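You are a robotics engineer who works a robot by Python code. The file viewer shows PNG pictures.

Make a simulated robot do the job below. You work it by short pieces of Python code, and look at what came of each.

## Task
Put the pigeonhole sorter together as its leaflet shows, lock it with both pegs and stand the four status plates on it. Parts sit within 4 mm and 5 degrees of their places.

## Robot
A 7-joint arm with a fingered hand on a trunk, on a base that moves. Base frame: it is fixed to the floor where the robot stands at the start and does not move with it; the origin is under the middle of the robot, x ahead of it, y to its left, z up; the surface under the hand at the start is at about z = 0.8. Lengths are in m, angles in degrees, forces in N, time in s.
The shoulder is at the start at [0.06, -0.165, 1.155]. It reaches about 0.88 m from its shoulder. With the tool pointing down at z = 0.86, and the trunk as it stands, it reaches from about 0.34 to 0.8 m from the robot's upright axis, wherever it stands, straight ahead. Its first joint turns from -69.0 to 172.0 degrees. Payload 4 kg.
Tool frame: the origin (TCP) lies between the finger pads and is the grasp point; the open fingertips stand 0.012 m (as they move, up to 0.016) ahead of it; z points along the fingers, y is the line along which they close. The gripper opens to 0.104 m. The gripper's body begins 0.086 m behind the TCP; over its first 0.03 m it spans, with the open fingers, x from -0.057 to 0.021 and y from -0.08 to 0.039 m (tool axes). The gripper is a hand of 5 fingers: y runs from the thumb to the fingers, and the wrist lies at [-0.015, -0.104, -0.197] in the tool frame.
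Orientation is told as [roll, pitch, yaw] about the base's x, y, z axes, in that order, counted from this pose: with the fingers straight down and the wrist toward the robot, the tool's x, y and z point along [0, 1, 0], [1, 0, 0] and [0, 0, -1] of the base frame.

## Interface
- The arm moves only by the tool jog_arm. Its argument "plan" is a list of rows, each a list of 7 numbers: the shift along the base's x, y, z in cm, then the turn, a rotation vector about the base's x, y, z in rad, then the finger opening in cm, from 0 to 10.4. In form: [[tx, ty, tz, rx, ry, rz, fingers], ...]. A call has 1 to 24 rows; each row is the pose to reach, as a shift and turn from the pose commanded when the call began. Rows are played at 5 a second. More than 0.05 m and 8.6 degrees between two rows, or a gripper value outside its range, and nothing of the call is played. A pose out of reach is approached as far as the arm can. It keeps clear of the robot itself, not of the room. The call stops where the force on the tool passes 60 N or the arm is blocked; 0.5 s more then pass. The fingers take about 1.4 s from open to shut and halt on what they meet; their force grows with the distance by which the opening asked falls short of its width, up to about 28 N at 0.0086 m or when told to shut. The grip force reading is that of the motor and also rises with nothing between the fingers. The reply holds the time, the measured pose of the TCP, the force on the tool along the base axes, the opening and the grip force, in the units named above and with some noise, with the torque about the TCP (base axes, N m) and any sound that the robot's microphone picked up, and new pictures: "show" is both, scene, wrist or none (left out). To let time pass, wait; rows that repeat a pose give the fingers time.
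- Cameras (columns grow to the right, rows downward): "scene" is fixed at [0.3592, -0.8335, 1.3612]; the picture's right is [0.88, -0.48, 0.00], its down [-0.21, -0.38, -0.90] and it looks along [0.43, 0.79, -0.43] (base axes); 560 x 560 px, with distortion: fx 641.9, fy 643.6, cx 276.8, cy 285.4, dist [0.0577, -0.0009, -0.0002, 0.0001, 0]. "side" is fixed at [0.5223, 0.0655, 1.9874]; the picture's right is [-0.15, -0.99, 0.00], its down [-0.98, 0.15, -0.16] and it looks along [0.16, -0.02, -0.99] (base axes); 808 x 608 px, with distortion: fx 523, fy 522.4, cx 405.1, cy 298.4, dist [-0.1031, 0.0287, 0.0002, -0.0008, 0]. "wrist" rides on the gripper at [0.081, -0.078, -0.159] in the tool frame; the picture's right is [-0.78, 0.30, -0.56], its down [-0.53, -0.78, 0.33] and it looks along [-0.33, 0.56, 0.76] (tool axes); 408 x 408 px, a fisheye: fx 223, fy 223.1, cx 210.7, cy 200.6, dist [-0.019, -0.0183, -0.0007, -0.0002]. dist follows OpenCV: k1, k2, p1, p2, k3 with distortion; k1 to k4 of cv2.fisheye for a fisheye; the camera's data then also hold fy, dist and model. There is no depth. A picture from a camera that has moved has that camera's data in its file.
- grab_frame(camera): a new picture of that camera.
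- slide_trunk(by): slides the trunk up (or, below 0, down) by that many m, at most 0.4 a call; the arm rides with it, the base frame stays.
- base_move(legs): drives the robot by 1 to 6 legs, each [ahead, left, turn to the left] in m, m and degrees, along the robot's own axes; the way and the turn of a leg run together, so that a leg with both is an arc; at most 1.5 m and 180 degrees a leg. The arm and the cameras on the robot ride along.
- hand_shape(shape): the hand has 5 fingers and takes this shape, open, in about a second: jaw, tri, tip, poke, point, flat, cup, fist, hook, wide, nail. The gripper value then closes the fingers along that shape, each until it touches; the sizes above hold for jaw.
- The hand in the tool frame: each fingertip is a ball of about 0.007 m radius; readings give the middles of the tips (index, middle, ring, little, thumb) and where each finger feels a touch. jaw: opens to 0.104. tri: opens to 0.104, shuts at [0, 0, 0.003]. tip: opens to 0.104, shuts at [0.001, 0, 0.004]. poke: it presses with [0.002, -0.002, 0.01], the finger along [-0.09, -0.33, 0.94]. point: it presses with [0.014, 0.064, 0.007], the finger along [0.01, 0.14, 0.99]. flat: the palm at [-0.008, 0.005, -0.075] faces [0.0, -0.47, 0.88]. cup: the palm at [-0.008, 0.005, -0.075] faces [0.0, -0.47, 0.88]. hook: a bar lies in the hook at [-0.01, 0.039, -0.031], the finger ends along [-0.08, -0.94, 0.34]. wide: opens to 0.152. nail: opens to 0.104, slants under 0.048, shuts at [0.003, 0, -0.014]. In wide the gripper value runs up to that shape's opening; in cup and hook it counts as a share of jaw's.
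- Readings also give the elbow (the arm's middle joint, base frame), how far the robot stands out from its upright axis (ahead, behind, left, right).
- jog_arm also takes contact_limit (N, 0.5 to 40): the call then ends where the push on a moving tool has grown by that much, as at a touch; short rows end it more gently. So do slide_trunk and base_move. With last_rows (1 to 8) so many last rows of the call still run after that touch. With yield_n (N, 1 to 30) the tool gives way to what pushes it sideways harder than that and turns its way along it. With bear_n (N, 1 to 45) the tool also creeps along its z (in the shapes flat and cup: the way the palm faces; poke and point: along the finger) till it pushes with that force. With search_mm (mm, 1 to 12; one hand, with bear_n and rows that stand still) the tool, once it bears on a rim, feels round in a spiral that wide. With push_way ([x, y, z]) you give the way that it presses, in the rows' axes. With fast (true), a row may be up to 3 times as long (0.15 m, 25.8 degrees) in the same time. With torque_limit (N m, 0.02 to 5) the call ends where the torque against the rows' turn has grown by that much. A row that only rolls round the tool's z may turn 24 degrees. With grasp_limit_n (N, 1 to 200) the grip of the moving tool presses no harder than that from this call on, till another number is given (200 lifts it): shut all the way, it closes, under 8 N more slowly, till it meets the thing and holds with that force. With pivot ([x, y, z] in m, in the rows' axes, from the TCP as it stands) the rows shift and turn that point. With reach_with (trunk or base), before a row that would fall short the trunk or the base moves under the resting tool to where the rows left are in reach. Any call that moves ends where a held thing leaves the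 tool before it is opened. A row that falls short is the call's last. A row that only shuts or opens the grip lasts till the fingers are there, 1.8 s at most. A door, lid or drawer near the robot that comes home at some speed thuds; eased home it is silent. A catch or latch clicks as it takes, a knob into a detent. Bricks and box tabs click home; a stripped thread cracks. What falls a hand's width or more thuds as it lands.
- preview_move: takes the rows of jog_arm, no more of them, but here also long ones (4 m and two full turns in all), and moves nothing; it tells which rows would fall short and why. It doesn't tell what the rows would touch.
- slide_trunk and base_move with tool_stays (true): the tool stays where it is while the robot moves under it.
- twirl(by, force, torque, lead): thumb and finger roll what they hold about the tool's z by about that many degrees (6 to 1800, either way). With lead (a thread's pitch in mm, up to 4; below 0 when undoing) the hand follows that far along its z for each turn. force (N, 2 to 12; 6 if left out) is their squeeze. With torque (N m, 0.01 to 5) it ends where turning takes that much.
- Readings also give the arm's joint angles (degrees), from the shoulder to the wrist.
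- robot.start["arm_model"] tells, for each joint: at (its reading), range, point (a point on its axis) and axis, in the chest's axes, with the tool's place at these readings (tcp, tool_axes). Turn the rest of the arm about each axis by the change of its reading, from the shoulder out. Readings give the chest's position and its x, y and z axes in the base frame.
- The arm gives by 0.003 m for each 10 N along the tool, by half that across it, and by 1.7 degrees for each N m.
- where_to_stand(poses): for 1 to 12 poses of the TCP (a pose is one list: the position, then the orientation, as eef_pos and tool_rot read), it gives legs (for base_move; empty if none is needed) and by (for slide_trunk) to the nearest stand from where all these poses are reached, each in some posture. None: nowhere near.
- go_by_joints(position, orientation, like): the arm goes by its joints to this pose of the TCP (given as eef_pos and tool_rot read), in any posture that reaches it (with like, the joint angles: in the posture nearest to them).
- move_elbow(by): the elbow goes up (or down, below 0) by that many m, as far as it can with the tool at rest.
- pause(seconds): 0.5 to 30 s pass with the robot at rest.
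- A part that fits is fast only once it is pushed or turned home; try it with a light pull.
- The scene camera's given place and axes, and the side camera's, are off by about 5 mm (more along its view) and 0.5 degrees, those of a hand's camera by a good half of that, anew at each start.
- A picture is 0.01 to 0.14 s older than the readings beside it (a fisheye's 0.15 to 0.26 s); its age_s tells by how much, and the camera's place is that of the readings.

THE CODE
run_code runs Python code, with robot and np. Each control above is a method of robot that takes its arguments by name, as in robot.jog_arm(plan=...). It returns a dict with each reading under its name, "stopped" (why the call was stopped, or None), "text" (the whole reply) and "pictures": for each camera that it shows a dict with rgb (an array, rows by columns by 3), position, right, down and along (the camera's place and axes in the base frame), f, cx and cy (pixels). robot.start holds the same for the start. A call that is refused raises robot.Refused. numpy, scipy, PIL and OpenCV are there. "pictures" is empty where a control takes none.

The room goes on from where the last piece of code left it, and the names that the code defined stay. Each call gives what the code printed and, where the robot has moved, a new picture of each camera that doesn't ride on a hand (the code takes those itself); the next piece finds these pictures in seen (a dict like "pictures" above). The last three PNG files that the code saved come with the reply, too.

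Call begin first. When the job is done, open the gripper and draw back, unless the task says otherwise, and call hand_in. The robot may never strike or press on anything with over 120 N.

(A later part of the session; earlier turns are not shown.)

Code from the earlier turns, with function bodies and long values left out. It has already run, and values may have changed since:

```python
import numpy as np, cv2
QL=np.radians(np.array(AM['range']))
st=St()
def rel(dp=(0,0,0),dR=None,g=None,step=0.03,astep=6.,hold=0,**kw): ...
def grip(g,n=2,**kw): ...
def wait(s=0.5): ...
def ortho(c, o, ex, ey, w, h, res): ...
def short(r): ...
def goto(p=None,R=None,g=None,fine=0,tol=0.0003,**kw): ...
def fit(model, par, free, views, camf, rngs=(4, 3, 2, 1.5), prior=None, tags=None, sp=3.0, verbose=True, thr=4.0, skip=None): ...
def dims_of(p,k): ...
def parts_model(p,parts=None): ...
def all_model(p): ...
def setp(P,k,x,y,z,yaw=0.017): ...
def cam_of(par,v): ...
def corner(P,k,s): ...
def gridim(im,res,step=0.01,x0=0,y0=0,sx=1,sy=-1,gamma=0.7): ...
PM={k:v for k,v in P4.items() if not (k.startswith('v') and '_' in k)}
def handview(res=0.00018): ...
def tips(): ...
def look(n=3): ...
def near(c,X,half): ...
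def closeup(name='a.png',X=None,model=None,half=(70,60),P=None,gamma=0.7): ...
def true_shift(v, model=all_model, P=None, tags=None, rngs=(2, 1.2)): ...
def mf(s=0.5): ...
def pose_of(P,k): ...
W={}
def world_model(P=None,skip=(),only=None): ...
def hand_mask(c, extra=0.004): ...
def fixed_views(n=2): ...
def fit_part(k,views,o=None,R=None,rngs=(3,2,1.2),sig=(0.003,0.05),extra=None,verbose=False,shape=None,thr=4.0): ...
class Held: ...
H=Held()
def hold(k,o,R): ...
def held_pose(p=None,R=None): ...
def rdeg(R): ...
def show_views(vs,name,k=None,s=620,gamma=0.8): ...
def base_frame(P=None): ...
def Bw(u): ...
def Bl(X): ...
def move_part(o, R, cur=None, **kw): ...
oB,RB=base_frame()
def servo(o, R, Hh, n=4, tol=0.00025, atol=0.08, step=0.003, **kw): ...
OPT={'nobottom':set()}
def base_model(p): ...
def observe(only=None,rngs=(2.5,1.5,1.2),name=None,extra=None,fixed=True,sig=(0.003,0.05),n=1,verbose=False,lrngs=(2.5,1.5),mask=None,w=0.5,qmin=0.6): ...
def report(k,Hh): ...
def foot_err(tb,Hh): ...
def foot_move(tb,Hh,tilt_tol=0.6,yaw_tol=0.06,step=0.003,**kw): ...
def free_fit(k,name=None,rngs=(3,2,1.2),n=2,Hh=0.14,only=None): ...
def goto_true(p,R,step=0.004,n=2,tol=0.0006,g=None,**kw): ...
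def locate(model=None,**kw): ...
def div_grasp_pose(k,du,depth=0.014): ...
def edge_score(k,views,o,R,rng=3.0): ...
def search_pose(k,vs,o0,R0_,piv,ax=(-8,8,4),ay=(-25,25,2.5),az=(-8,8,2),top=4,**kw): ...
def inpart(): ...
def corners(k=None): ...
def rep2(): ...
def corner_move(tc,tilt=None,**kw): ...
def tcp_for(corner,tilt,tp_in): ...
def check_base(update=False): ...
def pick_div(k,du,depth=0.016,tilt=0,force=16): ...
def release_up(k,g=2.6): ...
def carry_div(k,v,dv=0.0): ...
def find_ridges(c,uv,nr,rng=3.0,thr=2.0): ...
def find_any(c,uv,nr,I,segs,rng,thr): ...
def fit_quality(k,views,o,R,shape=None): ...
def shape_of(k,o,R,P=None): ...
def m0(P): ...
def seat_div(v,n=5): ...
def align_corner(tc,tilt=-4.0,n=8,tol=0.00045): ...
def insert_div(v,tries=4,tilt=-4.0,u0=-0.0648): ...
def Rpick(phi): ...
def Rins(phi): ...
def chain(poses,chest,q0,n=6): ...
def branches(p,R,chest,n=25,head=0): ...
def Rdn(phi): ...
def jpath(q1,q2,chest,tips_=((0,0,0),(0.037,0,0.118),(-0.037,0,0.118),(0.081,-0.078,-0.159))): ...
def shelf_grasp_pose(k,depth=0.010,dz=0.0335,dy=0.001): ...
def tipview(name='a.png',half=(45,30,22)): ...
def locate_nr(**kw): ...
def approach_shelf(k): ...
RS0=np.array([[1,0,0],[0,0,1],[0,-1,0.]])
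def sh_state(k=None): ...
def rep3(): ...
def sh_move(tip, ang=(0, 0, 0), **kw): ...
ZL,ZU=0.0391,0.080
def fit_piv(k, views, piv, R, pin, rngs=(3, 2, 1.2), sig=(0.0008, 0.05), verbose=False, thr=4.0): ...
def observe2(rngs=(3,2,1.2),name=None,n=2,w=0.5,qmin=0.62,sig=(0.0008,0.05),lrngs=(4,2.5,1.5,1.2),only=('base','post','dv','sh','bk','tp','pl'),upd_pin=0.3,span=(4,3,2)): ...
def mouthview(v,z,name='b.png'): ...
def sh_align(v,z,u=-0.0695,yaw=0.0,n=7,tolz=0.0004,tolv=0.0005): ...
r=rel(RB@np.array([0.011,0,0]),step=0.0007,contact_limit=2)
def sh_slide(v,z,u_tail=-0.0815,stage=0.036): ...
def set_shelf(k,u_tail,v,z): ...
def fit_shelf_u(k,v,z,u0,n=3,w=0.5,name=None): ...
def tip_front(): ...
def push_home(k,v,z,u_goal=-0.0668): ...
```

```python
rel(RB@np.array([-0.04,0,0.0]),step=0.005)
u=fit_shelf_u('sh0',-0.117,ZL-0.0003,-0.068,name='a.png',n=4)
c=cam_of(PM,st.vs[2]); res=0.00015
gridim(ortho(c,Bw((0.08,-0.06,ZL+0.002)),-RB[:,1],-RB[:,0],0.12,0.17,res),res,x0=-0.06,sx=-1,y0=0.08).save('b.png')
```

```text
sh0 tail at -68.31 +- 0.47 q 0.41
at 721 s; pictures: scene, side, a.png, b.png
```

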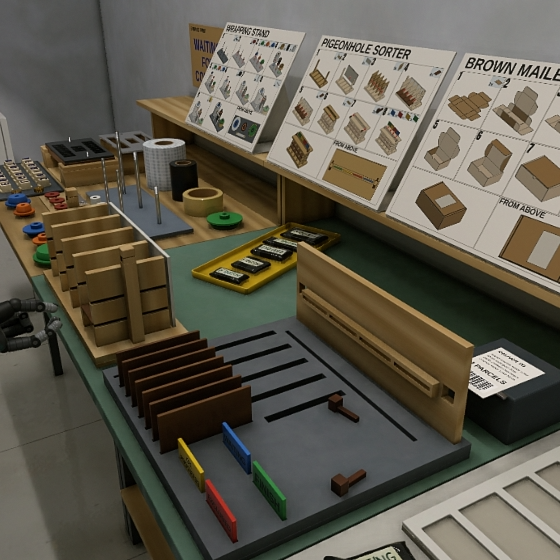

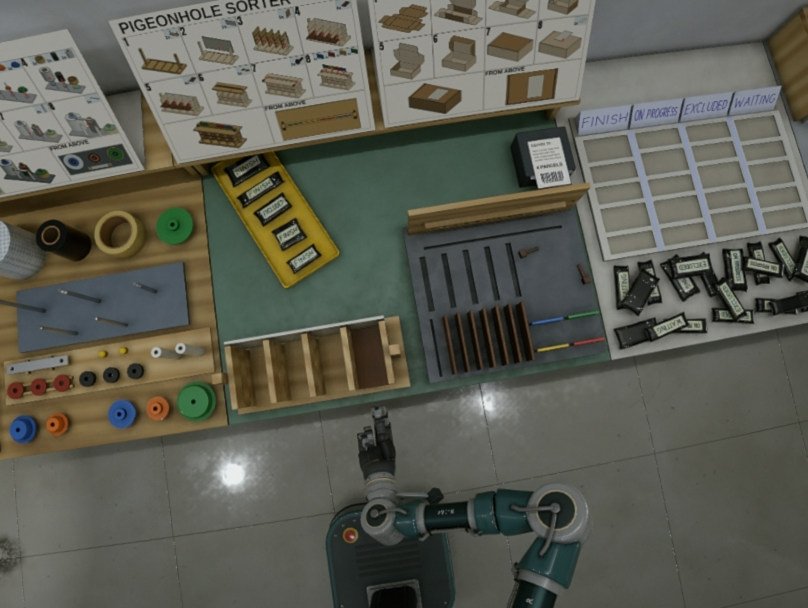

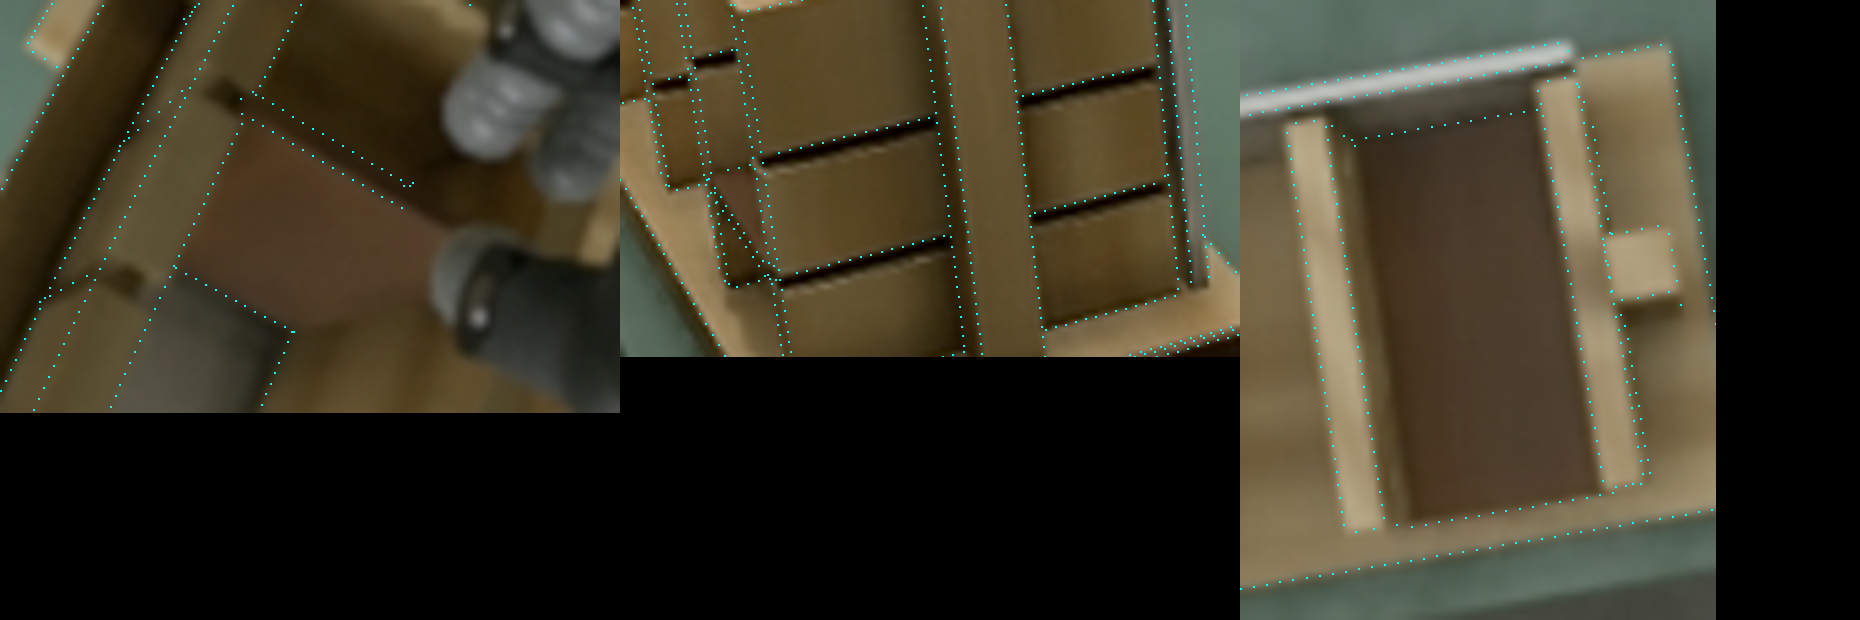

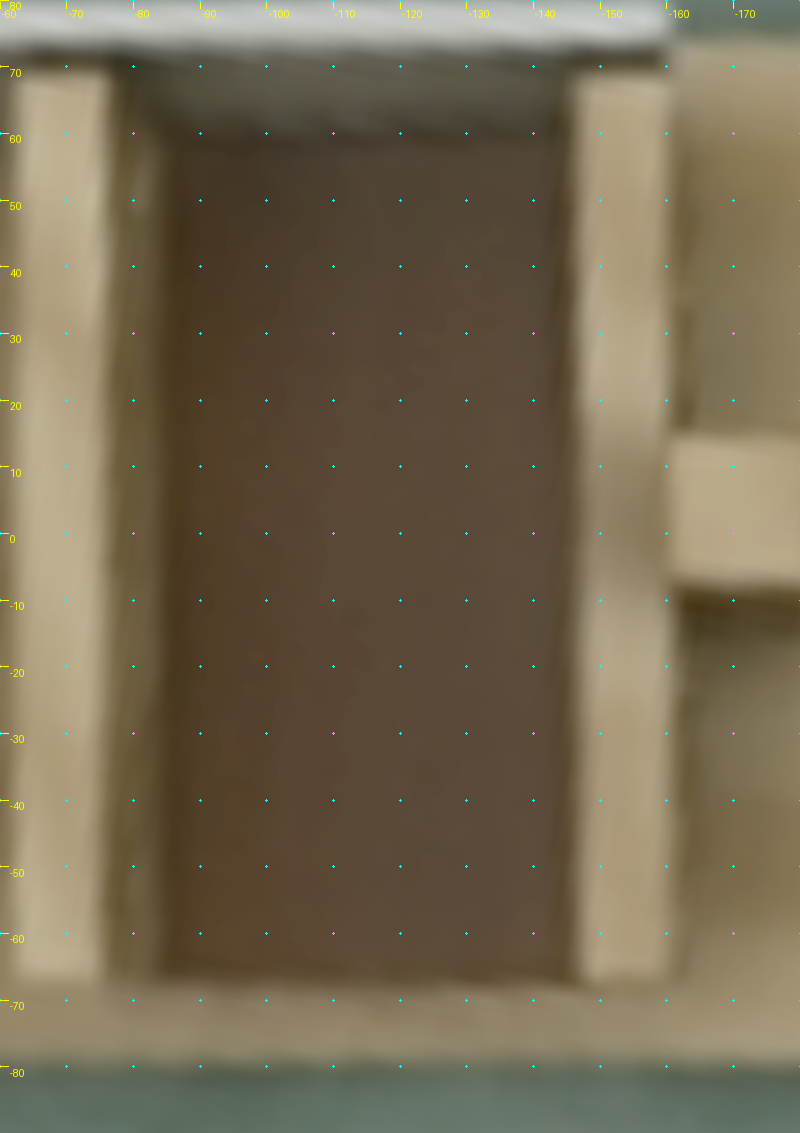

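```python
def nudge(k,v,z,goal=-0.0674):
    RB=base_frame()[1]
    for i in range(3):
        locate_nr(); e=np.array([-0.076,v,z-0.0003])-tip_front()
        if i and np.abs(e[1:]).max()<0.0009: break
        rel(RB@e,Rins(0)@st.tR.T,step=0.004,hold=1)
    else: locate_nr()
    e=np.array([goal-0.0012,v,z-0.0003])-tip_front(); r=rel(RB@e,step=0.001,contact_limit=3.5); locate_nr(); tf=tip_front(); print('tips',np.round(tf*1000,1),r['stopped'],st.r['mean force'])
    if tf[0]<goal-0.0005 and not r['stopped']:
        r=rel(RB@np.array([goal-tf[0],0,0]),step=0.0005,hold=1); locate_nr(); tf=tip_front(); print('tips',np.round(tf*1000,1),st.r['mean force'])
    rel(RB@np.array([-0.04,0,0.0]),step=0.005)
    return fit_shelf_u(k,v,z-0.0003,tf[0]+0.001,n=3)
nudge('sh0',-0.117,ZL)
def fetch_shelf(k):
    RB=base_frame()[1]
    goto((0.44,st.p[1],0.90),Rins(0)); goto((0.44,0.05,0.91),Rins(0)); goto((0.44,-0.04,0.95),Rins(0))
    goto((0.44,-0.04,0.93),Rpick(0),astep=4); 
    p=shelf_grasp_pose(k)
    goto(p-[0.07,0.0,0.002],Rpick(0)); goto(p-[0.03,-0.0005,0.002],Rpick(0),step=0.01); print(st.r['joint angles'])
    assert approach_shelf(k)
    grip(0.0,n=2,grasp_limit_n=10); assert st.r['grip_force']>5 and 'touch' in st.r
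    hold(k,*W[k]); H.pin=W[k][1].T@(st.tp-W[k][0]); H.pin[1]=0.0
    rel((0,0,0.006),step=0.001); rel((0,0,0.016),step=0.002); rel((0,0,0.085),step=0.01); OPT['nobottom'].discard(k)
    goto((0.47,-0.04,0.955),Rpick(0),step=0.015); observe2(upd_pin=0.7); print('pin',inpart(),round(st.q,2),rdeg(W[k][1])); assert st.q>0.5
    goto((0.45,-0.04,0.95),Rins(0),astep=3); observe2(); rep3(); assert st.q>0.45
    goto((0.385,-0.02,0.93),Rins(0),step=0.015); W[k]=held_pose()
def present_shelf(v,z):
    sh_move((-0.09,-0.117,z+0.012),step=0.015); sh_move((-0.088,v,z+0.004),step=0.015); observe2(); rep3(); print(st.r['joint angles'])
    sh_move((-0.073,v,z),step=0.003,hold=1); observe2(); rep3()
fetch_shelf('sh1'); present_shelf(-0.039,ZL); show_views(st.vs,'a.png','sh1')
```

```text
tips [ -68.7 -116.8   38.4] None [-0.1, 0.02, -0.28]
tips [ -67.  -117.1   38.6] [-0.19, -0.36, -0.01]
sh0 tail at -65.9 +- 0.42 q 0.48
[51.5, 64.2, -103.2, 89.7, -113.5, -46.4, 90.3]
at [0.6 0.  0.3] None [-0.39, 0.32, -0.26] [ 0.0076  0.0125  0.0035 -0.0094  0.0134  0.0031  0.0002 -0.0131  0.0038]
pin [-52.9   1.1 -34.6] 0.87 [ 3.09  3.01 -1.01]
t 765.7 L [ -27.2 -254.9  125.9] R [ -27.7 -326.7  121.4] tail [-155.3 -290.3  128.9] rot [ 3.58  2.35 -0.3 ] tcp [-53.1   0.3 -34.3] q 0.53 F [-0.39, 0.13, -0.82]
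t 772.5 L [-87.5  -1.3  40.2] R [-88.4 -73.3  40. ] tail [-215.8  -35.7   45.2] rot [ 0.16  2.29 -0.73] tcp [-53.2   0.4 -34.8] q 0.7 F [-0.23, -0.27, -0.56]
[59.6, 20.9, -114.3, 120.0, -4.4, -100.1, -71.9]
t 774.7 L [-72.6  -3.1  38.2] R [-72.3 -75.1  37.8] tail [-200.5  -39.7   38.5] rot [0.25 0.23 0.26] tcp [-53.1   0.6 -34.9] q 0.71 F [0.38, -0.04, -0.35]
at 775 s; pictures: scene, side, a.png
```

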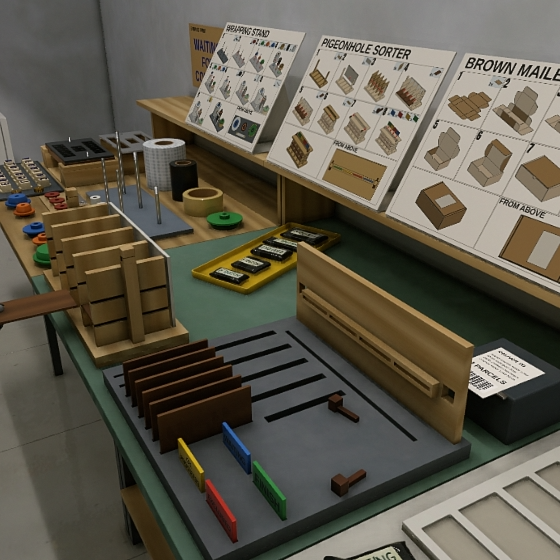

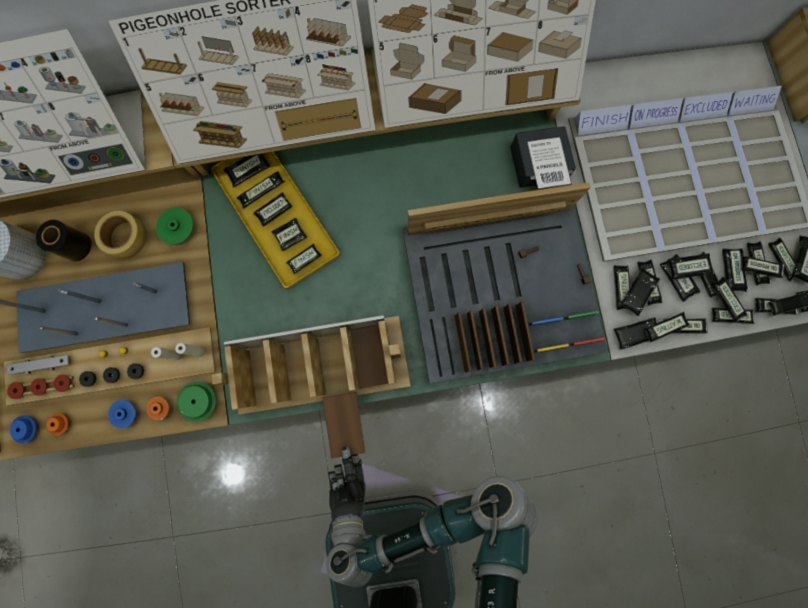

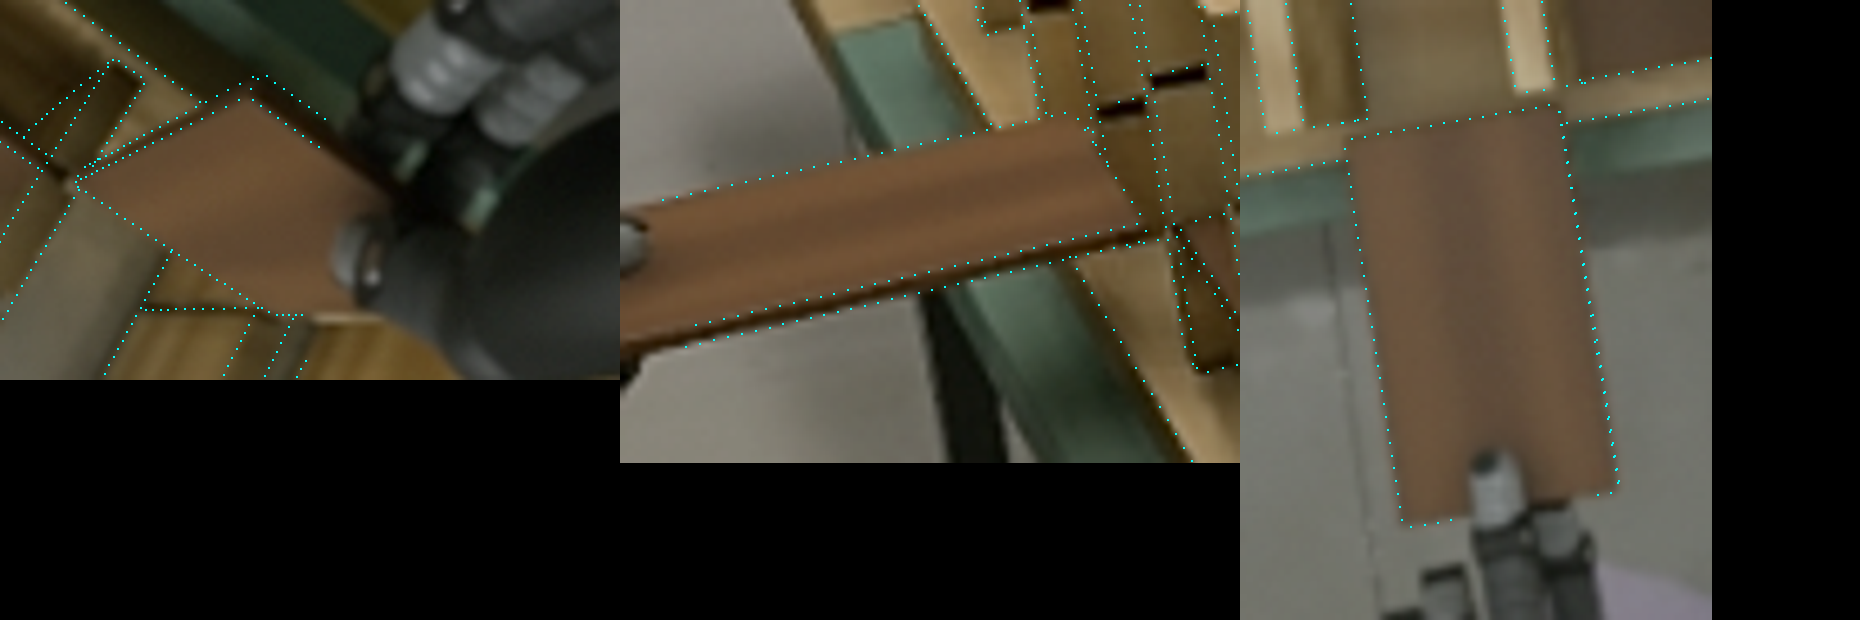

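```python
RB=base_frame()[1]
observe2(); rep3()
print(sh_align(-0.039,ZL))
r=rel(RB@np.array([0.011,0,0]),step=0.0007,contact_limit=2); print(r['stopped'],r['wrist_force'])
observe2(name='a.png'); rep3()
```

```text
t 775.2 L [-72.6  -3.2  38.1] R [-72.4 -75.2  37.8] tail [-200.5  -39.6   38.5] rot [0.24 0.22 0.17] tcp [-53.1   0.6 -34.9] q 0.72 F [-0.13, -0.2, -0.53]
t 776.6 L [-70.6  -1.6  40.3] R [-69.  -73.6  38.5] tail [-197.8  -40.4   39.8] rot [1.42 0.22 1.25] tcp [-53.    0.5 -35.1] q 0.79 F [-0.14, -0.2, -0.51]
t 777.7 L [-69.7  -2.9  38.3] R [-69.7 -74.9  38.2] tail [-197.7  -38.9   39.7] rot [0.07 0.63 0.  ] tcp [-53.3   0.4 -35. ] q 0.72 F [0.38, -0.14, -0.41]
t 778.7 L [-68.5  -4.   38.8] R [-68.5 -76.   38.6] tail [-196.5  -39.9   40.1] rot [ 0.19  0.62 -0.05] tcp [-53.3   0.5 -35.1] q 0.73 F [-0.18, 0.2, -0.05]
t 779.7 L [-69.8  -2.3  39.4] R [-69.9 -74.3  39.6] tail [-197.8  -38.2   40.6] rot [-0.1   0.48 -0.04] tcp [-53.2   0.4 -35.2] q 0.66 F [-0.26, -0.25, -0.58]
t 780.8 L [-69.   -5.2  39.3] R [-70.5 -77.1  40.4] tail [-197.7  -38.6   40.1] rot [-0.89  0.1  -1.15] tcp [-53.3   0.5 -35.2] q 0.71 F [-0.07, -0.09, -0.05]
t 782.0 L [-69.7  -3.4  37.7] R [-69.6 -75.3  38.8] tail [-197.7  -39.5   39. ] rot [-0.84  0.32  0.06] tcp [-53.2   0.5 -35. ] q 0.73 F [-0.13, 0.22, -0.41]
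t 783.2 L [-70.   -2.9  40.7] R [-70.1 -74.9  40.9] tail [-198.   -38.9   40.6] rot [-0.19 -0.07 -0.02] tcp [-53.2   0.5 -35.1] q 0.71 F [-0.39, -0.01, -0.59]
False
stopped in row 9: the force on the tool changed by as much as was asked; the commanded pose now lies on the row's line, as far along as the tool got [-0.7, -0.2, -0.1]
t 786.0 L [-66.3  -3.1  41.6] R [-66.  -75.1  41. ] tail [-194.2  -39.7   40. ] rot [ 0.48 -0.55  0.28] tcp [-53.2   0.3 -35. ] q 0.76 F [-0.58, -0.05, -0.01]
at 786 s; pictures: scene, side, a.png
```

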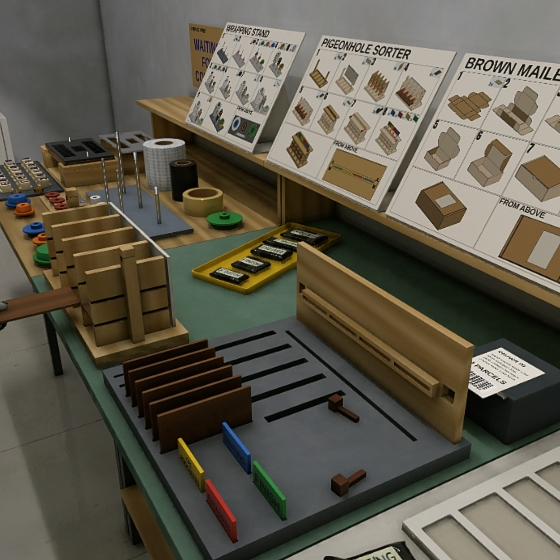

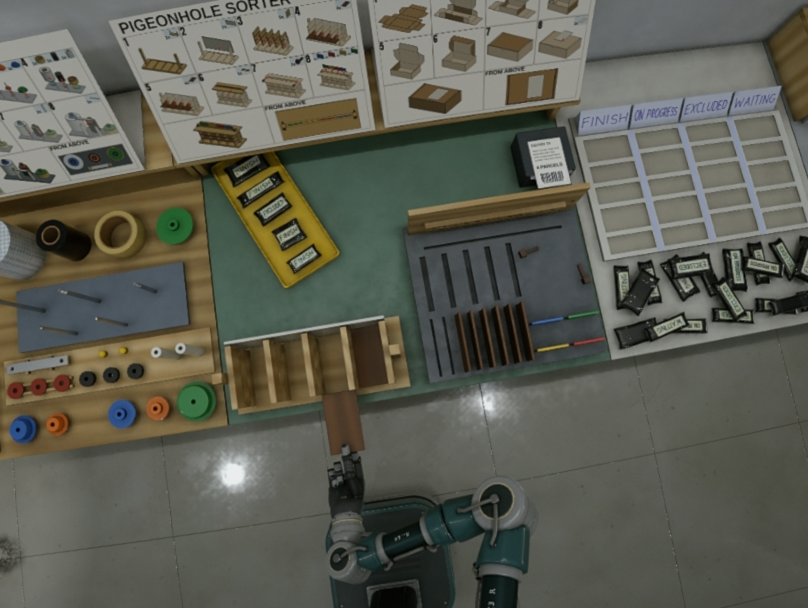

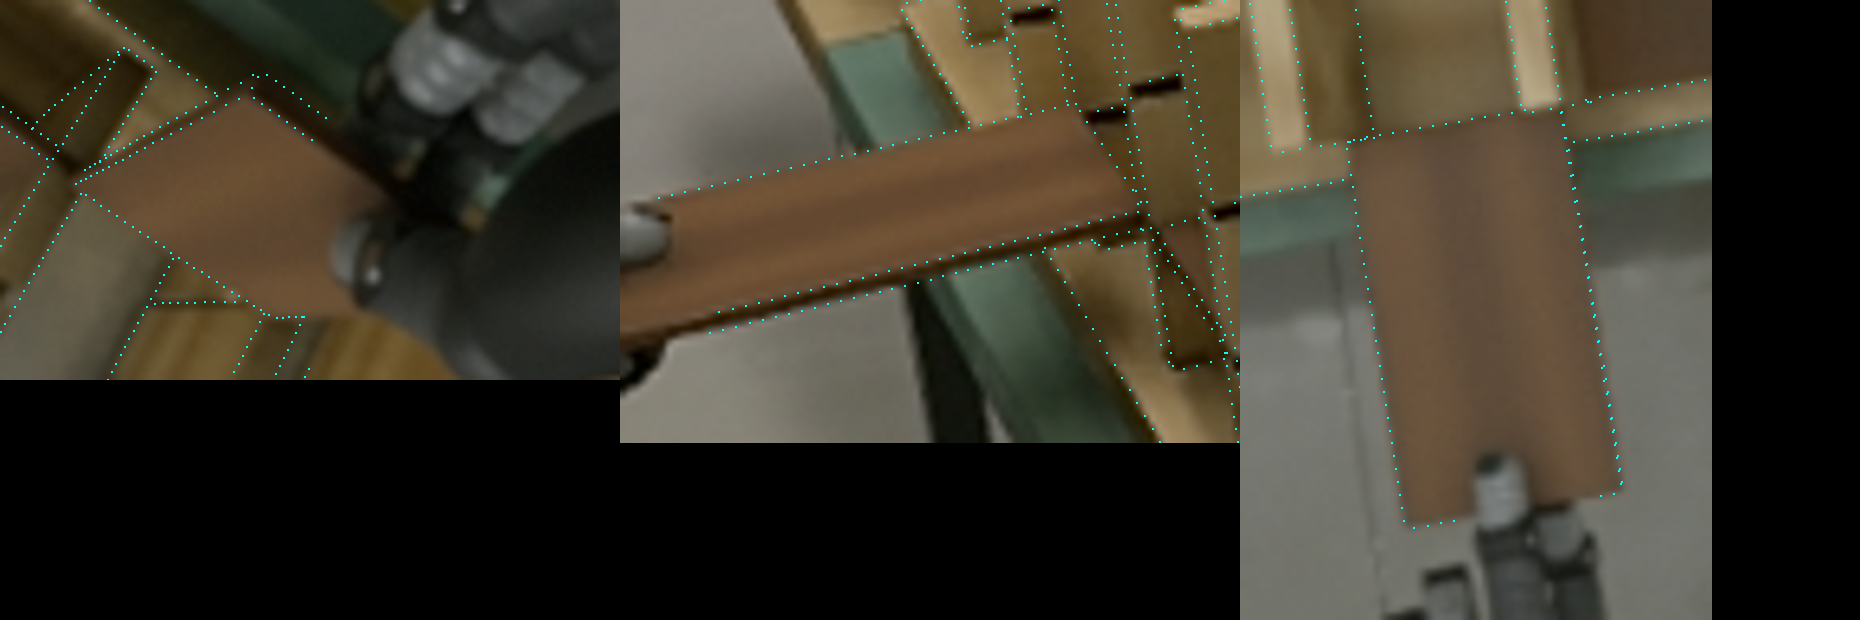

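```python
def sh_align2(v,z,u=-0.0690,n=9,tolz=0.0004,tolv=0.0005):
    RB=base_frame()[1]
    for i in range(n+1):
        l,r,b,a=sh_state(); m=(l+r)/2
        if abs(l[2]-z)<tolz+0.0003 and abs(r[2]-z)<tolz+0.0003 and abs(m[2]-z)<tolz and abs(m[1]-v)<tolv and abs(m[0]-u)<0.002 and abs(a[2])<1.3: return True
        if i==n: break
        if abs(a[0])>0.8 or abs(a[1])>1.5 or abs(a[2])>1.2:
            ang=(0 if abs(a[0])>0.5 else a[0],a[1] if abs(a[1])<1.5 else 0,a[2] if abs(a[2])<1.0 else 0); sh_move((u-0.001,v,z),ang,step=0.002,hold=1)
        else:
            e=np.array((u,v,z))-m
            if abs(e[0])<0.0012: e[0]=0
            rel(RB@(e*0.8),step=0.002,hold=1)
        observe2(); rep3()
    return False
def sh_enter(v,z):
    RB=base_frame()[1]
    for t in range(3):
        if not sh_align2(v,z): continue
        r=rel(RB@np.array([0.011,0,0]),step=0.0007,contact_limit=2); observe2(); rep3()
        l,r_,b,a=sh_state()
        if min(l[0],r_[0])>-0.0635: return True
        print('blocked',r['wrist_force']); rel(RB@np.array([-0.0035,0,0]),step=0.002,hold=1); observe2(); rep3()
    return False
rel(RB@np.array([-0.0035,0,-0.0015]),step=0.002,hold=1); observe2(); rep3()
ok=sh_enter(-0.039,ZL); print(ok)
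```

```text
t 787.4 L [-69.9  -0.2  40.8] R [-68.2 -72.2  39.2] tail [-197.   -39.3   38.6] rot [ 1.3  -0.62  1.39] tcp [-53.2   0.2 -35.1] q 0.77 F [-0.4, 0.31, -0.53]
t 788.4 L [-70.1  -3.9  38.3] R [-70.4 -75.9  38.1] tail [-198.2  -39.4   37.1] rot [ 0.18 -0.46 -0.25] tcp [-53.1   0.4 -35.1] q 0.71 F [-0.02, -0.1, -0.27]
t 789.4 L [-69.5  -3.1  38.9] R [-69.8 -75.1  38.7] tail [-197.6  -38.5   38.2] rot [ 0.18 -0.26 -0.27] tcp [-53.2   0.2 -35.1] q 0.71 F [-0.17, -0.32, -1.01]
t 793.3 L [-58.1  -2.7  38.5] R [-58.2 -74.7  38.4] tail [-186.1  -38.5   38.8] rot [ 0.07  0.14 -0.1 ] tcp [-53.3   0.3 -35.1] q 0.74 F [0.16, 0.18, -0.36]
True
at 793 s; pictures: scene, side
```

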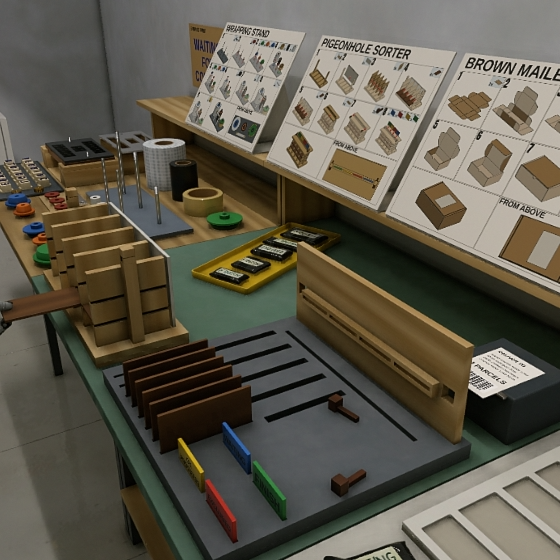

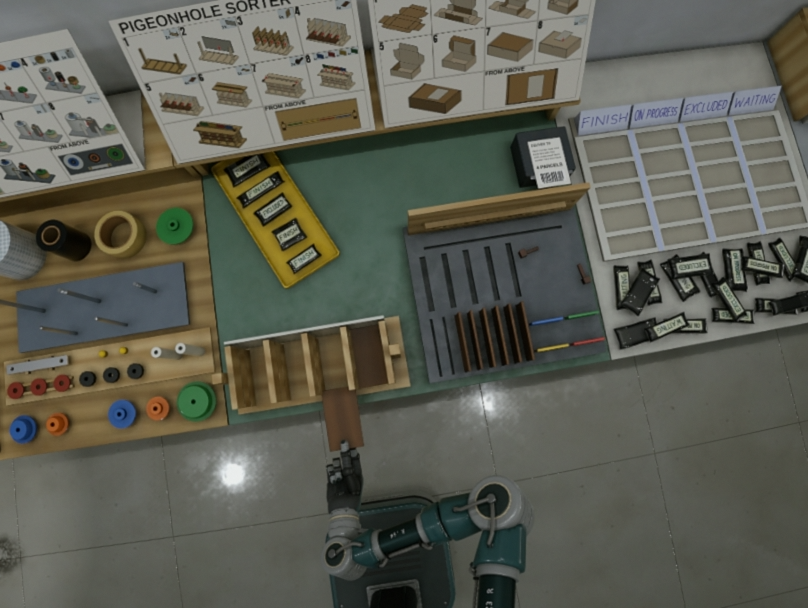

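```python
ok=sh_slide(-0.039,ZL); print(ok)
if ok:
    push_home('sh1',-0.039,ZL); nudge('sh1',-0.039,ZL); show_views(st.vs,'a.png','sh1')
```

```text
t 797.0 L [-21.8  -3.1  38.4] R [-21.7 -75.1  38.8] tail [-149.8  -39.3   37.9] rot [-0.32 -0.34  0.08] tcp [-53.4   0.3 -35. ] q 0.73 F [-0.17, 0.35, -0.11]
t 800.5 L [13.9 -2.7 38.3] R [ 14.  -74.7  38.1] tail [-114.1  -38.9   39.1] rot [0.18 0.41 0.11] tcp [-53.4   0.2 -35.1] q 0.73 F [0.02, -0.16, -0.33]
t 803.7 L [46.5 -2.7 38.7] R [ 46.6 -74.7  38.7] tail [-81.5 -39.   38.4] rot [ 0.01 -0.12  0.13] tcp [-53.6   0.3 -35. ] q 0.61 F [0.14, 0.17, -0.35]
True
sh1 tail at -70.39 +- 0.81 q 0.58
tips [-70.8 -38.5  38.5] None [0.25, 0.5, 0.06]
tips [-69.3 -39.5  39.6] None [0.04, 0.02, -0.14]
tips [-66.6 -39.6  38.7] [-0.4, -0.16, -0.07]
sh1 tail at -65.69 +- 0.51 q 0.41
at 822 s; pictures: scene, side, a.png
```

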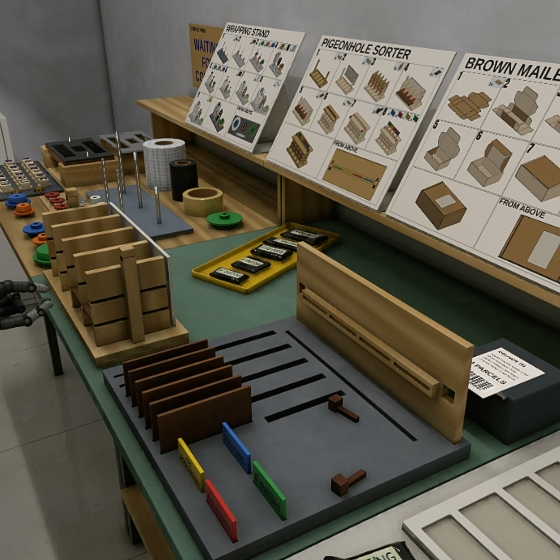

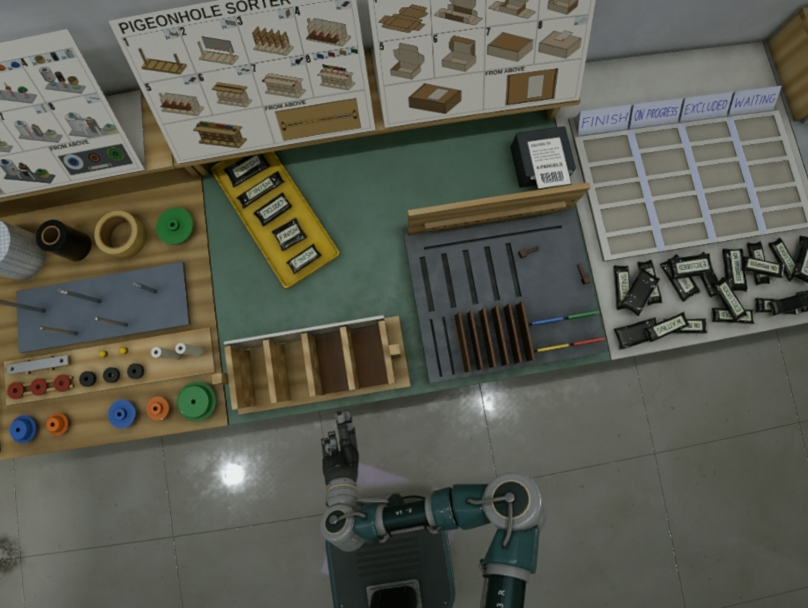

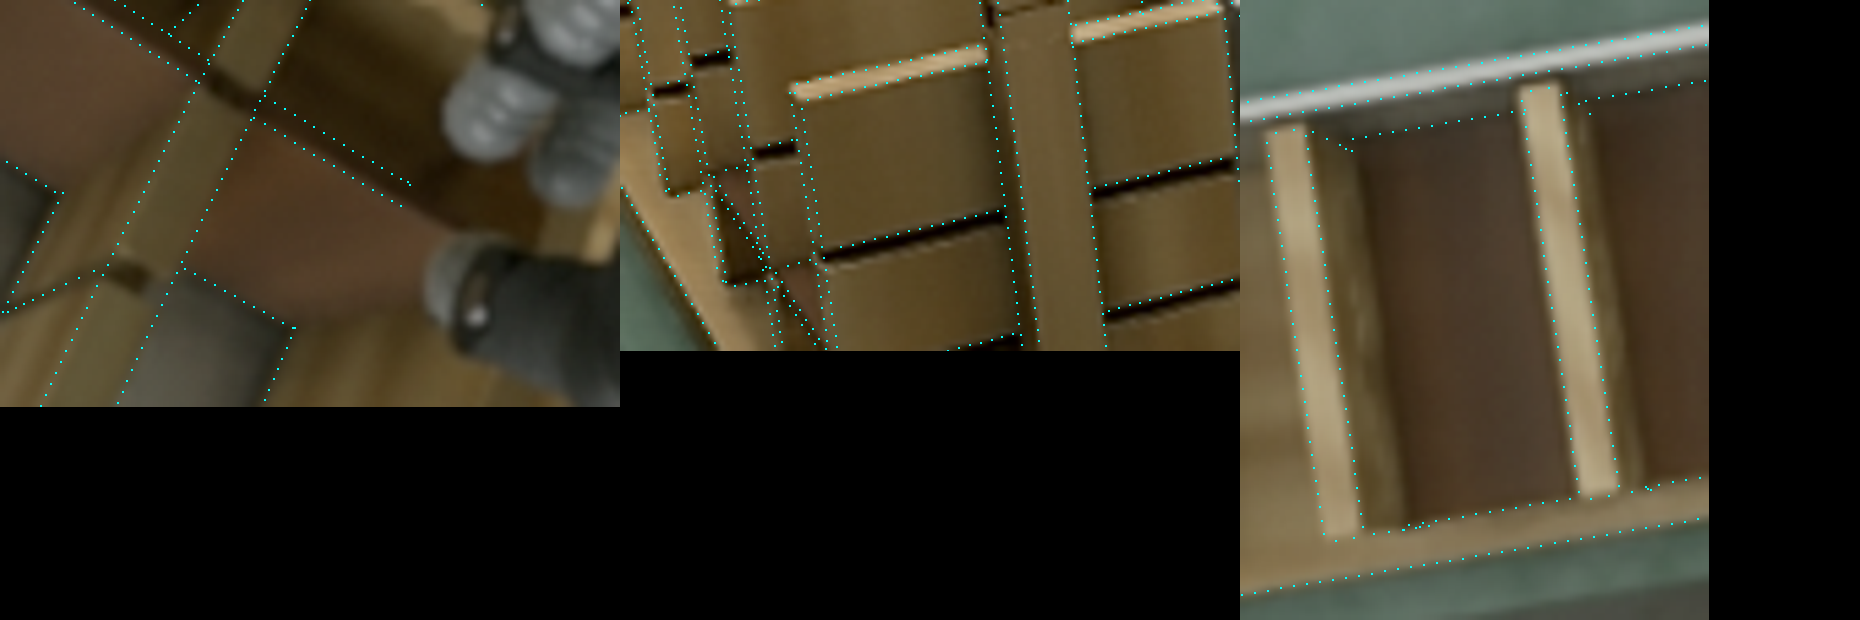

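```python
print(st.r['joint angles'],st.p)
fetch_shelf('sh2'); present_shelf(0.039,ZL); show_views(st.vs,'a.png','sh2')
```

```text
[65.1, 24.7, -107.6, 112.1, 3.6, -84.2, -75.4] [0.4711 0.2079 0.8729]
[48.7, 65.3, -100.0, 85.3, -119.6, -48.0, 96.9]
at [-0.8  0.1  0.1] None [-0.49, 0.13, 0.05] [ 0.008   0.0137  0.004  -0.0092  0.0129  0.004  -0.0003 -0.014   0.0035]
pin [-53.7  -0.2 -34.5] 0.74 [ 0.17  3.51 -0.32]
t 856.8 L [ -26.9 -255.7  124.7] R [ -28.3 -327.7  123.7] tail [-155.5 -289.3  129.5] rot [ 0.84  2.35 -1.12] tcp [-53.8  -0.4 -34.8] q 0.74 F [-0.03, -0.53, -0.69]
t 864.5 L [-85.1  71.   41. ] R [-86.5  -0.9  43. ] tail [-213.8   37.6   44.3] rot [-1.59  1.06 -1.12] tcp [-53.6  -0.4 -34.5] q 0.65 F [-0.15, -0.17, -0.16]
[56.7, 10.5, -110.0, 112.2, -3.0, -100.5, -72.9]
t 866.3 L [-74.   77.8  40.4] R [-72.5   5.8  39.1] tail [-201.2   39.3   39. ] rot [ 1.02 -0.32  1.16] tcp [-53.7  -0.7 -34.5] q 0.68 F [0.04, -0.25, -0.27]
at 866 s; pictures: scene, side, a.png
```

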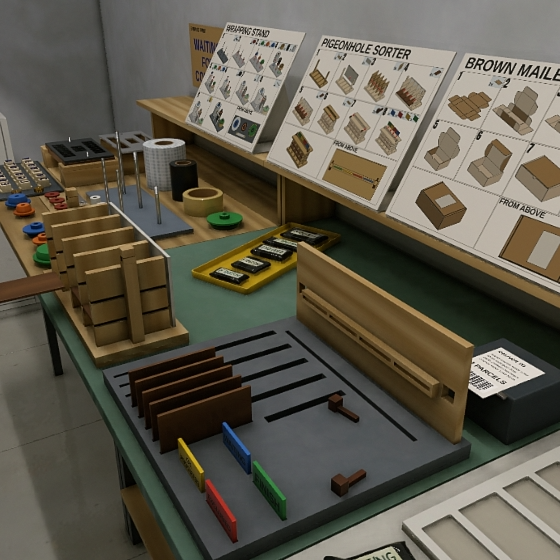

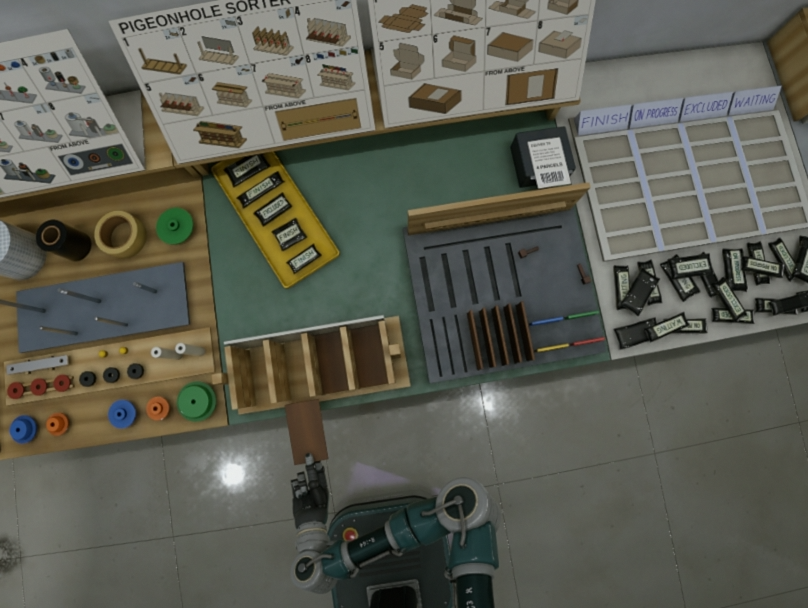

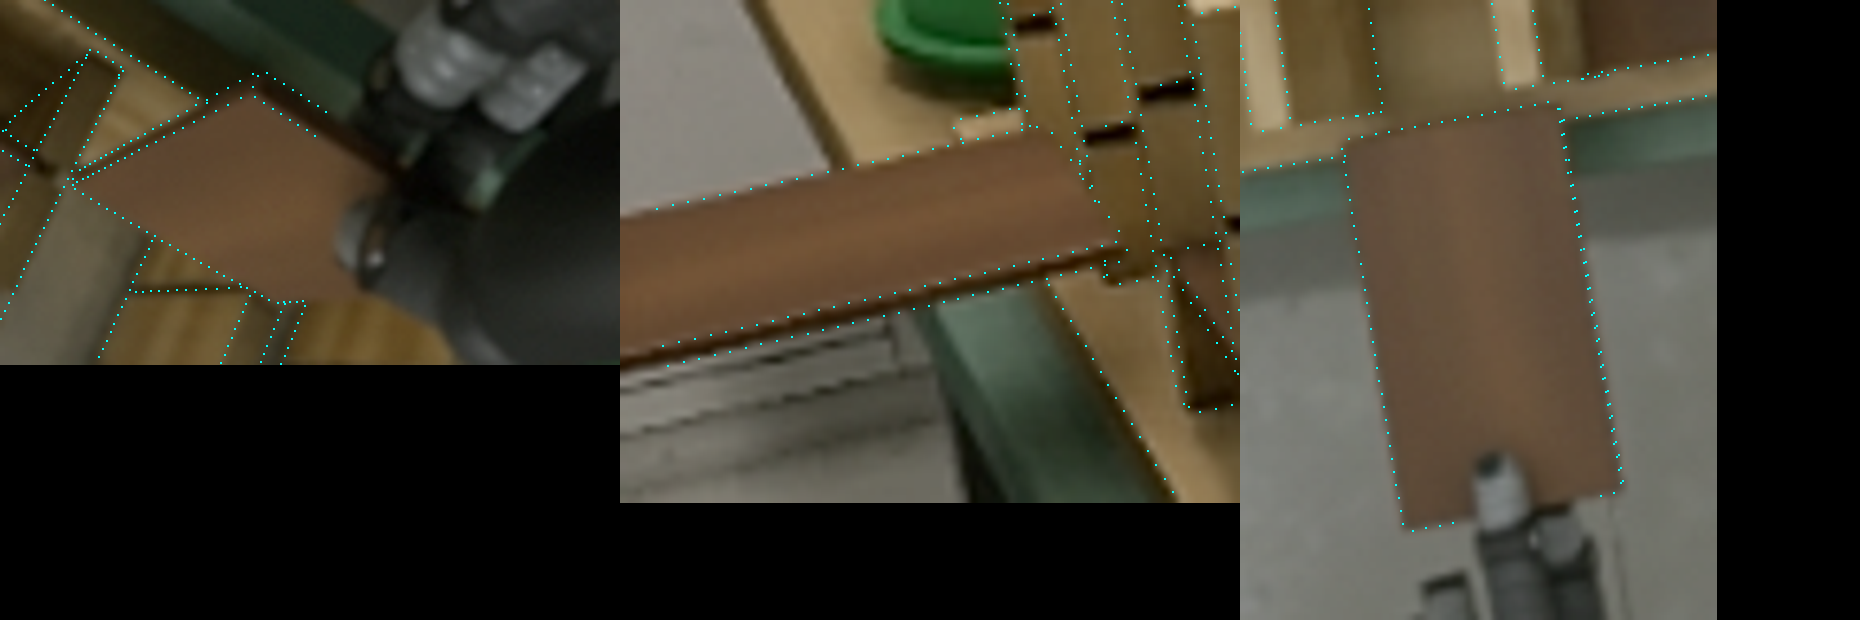

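```python
print(np.degrees(QL).round(0).tolist())
ok=sh_enter(0.039,ZL); print(ok, st.r['joint angles'])
if ok: ok=sh_slide(0.039,ZL); print(ok)
if ok:
    push_home('sh2',0.039,ZL); nudge('sh2',0.039,ZL,goal=-0.0678); show_views(st.vs,'a.png','sh2')
```

```text
[[-66.0, 170.0], [-23.0, 147.0], [-147.0, 147.0], [2.0, 144.0], [-164.0, 164.0], [-115.0, 115.0], [-172.0, 172.0]]
t 867.5 L [-70.   75.5  39.8] R [-69.8   3.5  38.9] tail [-197.9   39.    38.3] rot [ 0.73 -0.46  0.22] tcp [-53.5  -1.  -34.7] q 0.73 F [-0.12, 0.12, -0.51]
t 868.5 L [-70.4  75.2  39.6] R [-70.1   3.2  38.8] tail [-198.3   38.7   38.2] rot [ 0.62 -0.45  0.24] tcp [-53.4  -1.1 -34.7] q 0.7 F [-0.25, -0.12, -0.66]
t 872.7 L [-59.6  75.6  39. ] R [-59.    3.6  37.8] tail [-187.3   38.6   37.8] rot [ 0.95 -0.3   0.43] tcp [-53.8  -1.1 -34.9] q 0.77 F [0.1, 0.02, -0.68]
True [57.6, 11.2, -109.4, 108.5, -3.5, -95.5, -72.7]
t 876.2 L [-23.8  75.4  38.6] R [-23.3   3.4  38.3] tail [-151.5   38.5   39.6] rot [0.21 0.52 0.4 ] tcp [-53.7  -0.8 -34.7] q 0.78 F [-0.17, -0.2, -0.63]
t 879.7 L [12.5 77.4 39.3] R [13.5  5.4 38.1] tail [-115.    39.5   38.2] rot [ 0.94 -0.24  0.84] tcp [-53.7  -0.9 -34.6] q 0.65 F [-0.07, 0.1, -0.38]
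t 883.0 L [45.7 76.9 39.3] R [46.6  4.9 38.1] tail [-81.9  39.3  38.7] rot [1.03 0.03 0.72] tcp [-53.7  -0.9 -34.9] q 0.53 F [-0.18, -0.04, -0.5]
True
sh2 tail at -70.88 +- 0.85 q 0.49
tips [-71.3  39.8  39. ] None [-0.13, -0.21, -0.04]
tips [-70.1  38.5  38.1] None [-0.46, 0.27, -0.24]
tips [-67.3  38.5  39.2] [0.04, -0.27, -0.04]
sh2 tail at -66.36 +- 0.54 q 0.38
at 901 s; pictures: scene, side, a.png
```

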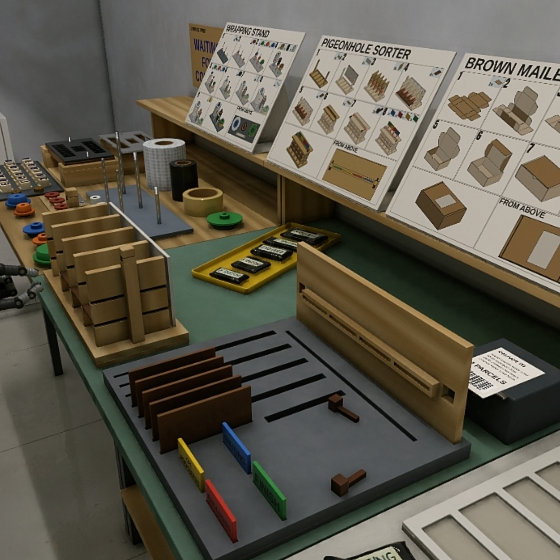

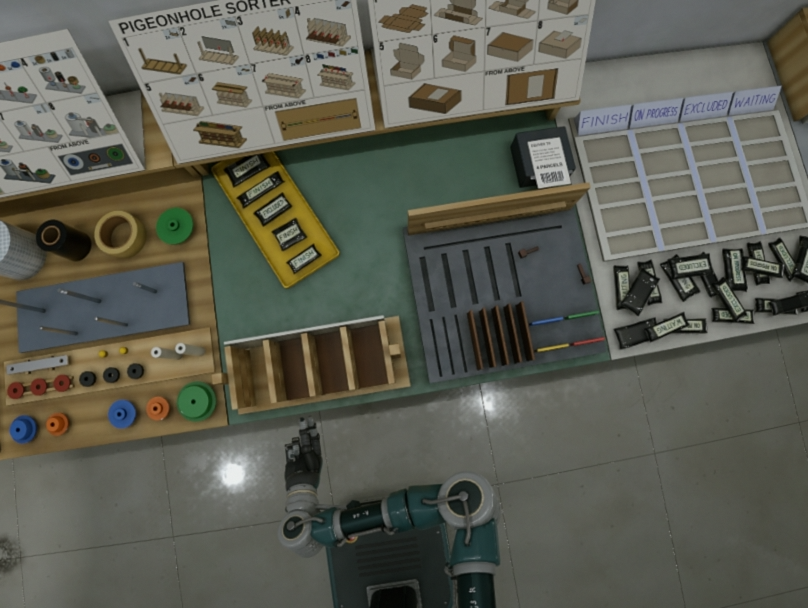

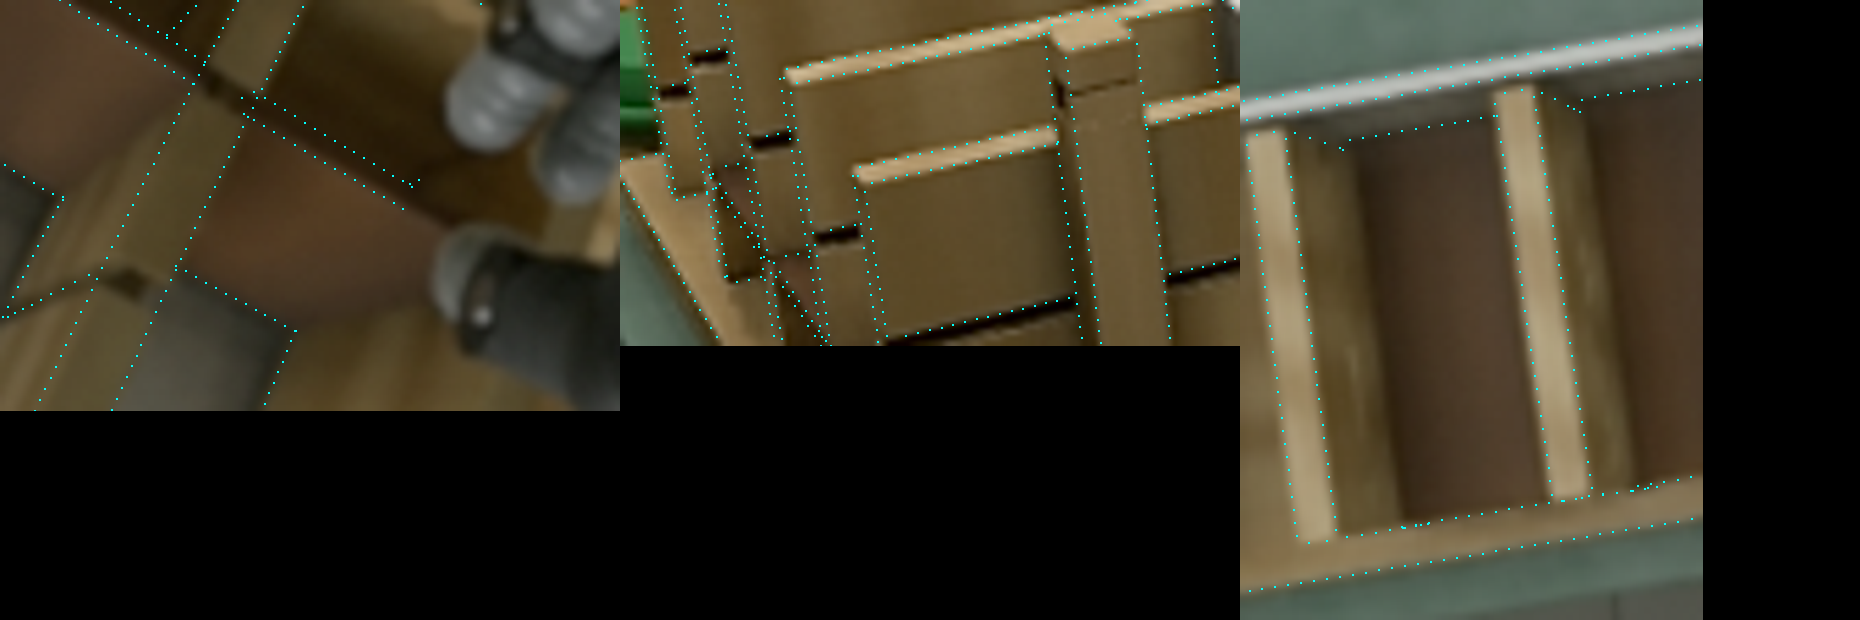

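```python
fetch_shelf('sh3'); present_shelf(0.117,ZL); show_views(st.vs,'a.png','sh3'); print(st.r['joint angles'])
```

```text
[48.9, 66.5, -99.7, 82.2, -123.4, -50.2, 102.3]
at [0.3 0.2 0.5] None [0.29, 0.22, 0.08] [ 0.009   0.0128  0.0038 -0.0094  0.0116  0.004  -0.0003 -0.0139  0.0028]
pin [-53.8  -0.1 -33.6] 0.53 [-0.24  3.82 -3.39]
t 935.5 L [ -25.  -261.3  130.4] R [ -28.8 -333.2  128.1] tail [-154.7 -290.6  128.1] rot [ 1.78 -0.59 -2.97] tcp [-53.6   0.8 -34.6] q 0.73 F [0.0, 0.02, -0.12]
t 943.8 L [-89.  152.6  42.2] R [-88.2  80.7  44.1] tail [-216.6  115.3   44.4] rot [-1.52  0.53  0.62] tcp [-53.4   0.  -34.3] q 0.7 F [-0.39, -0.21, 0.12]
[56.5, -1.3, -107.2, 102.1, 3.8, -99.8, -75.8]
t 946.5 L [-73.  153.2  38.3] R [-72.8  81.2  38.3] tail [-200.9  116.9   38.6] rot [0.04 0.13 0.13] tcp [-53.5  -0.  -34.4] q 0.7 F [0.36, -0.08, -0.14]
[56.6, -1.0, -106.8, 99.4, 3.2, -96.7, -75.1]
at 946 s; pictures: scene, side, a.png
```

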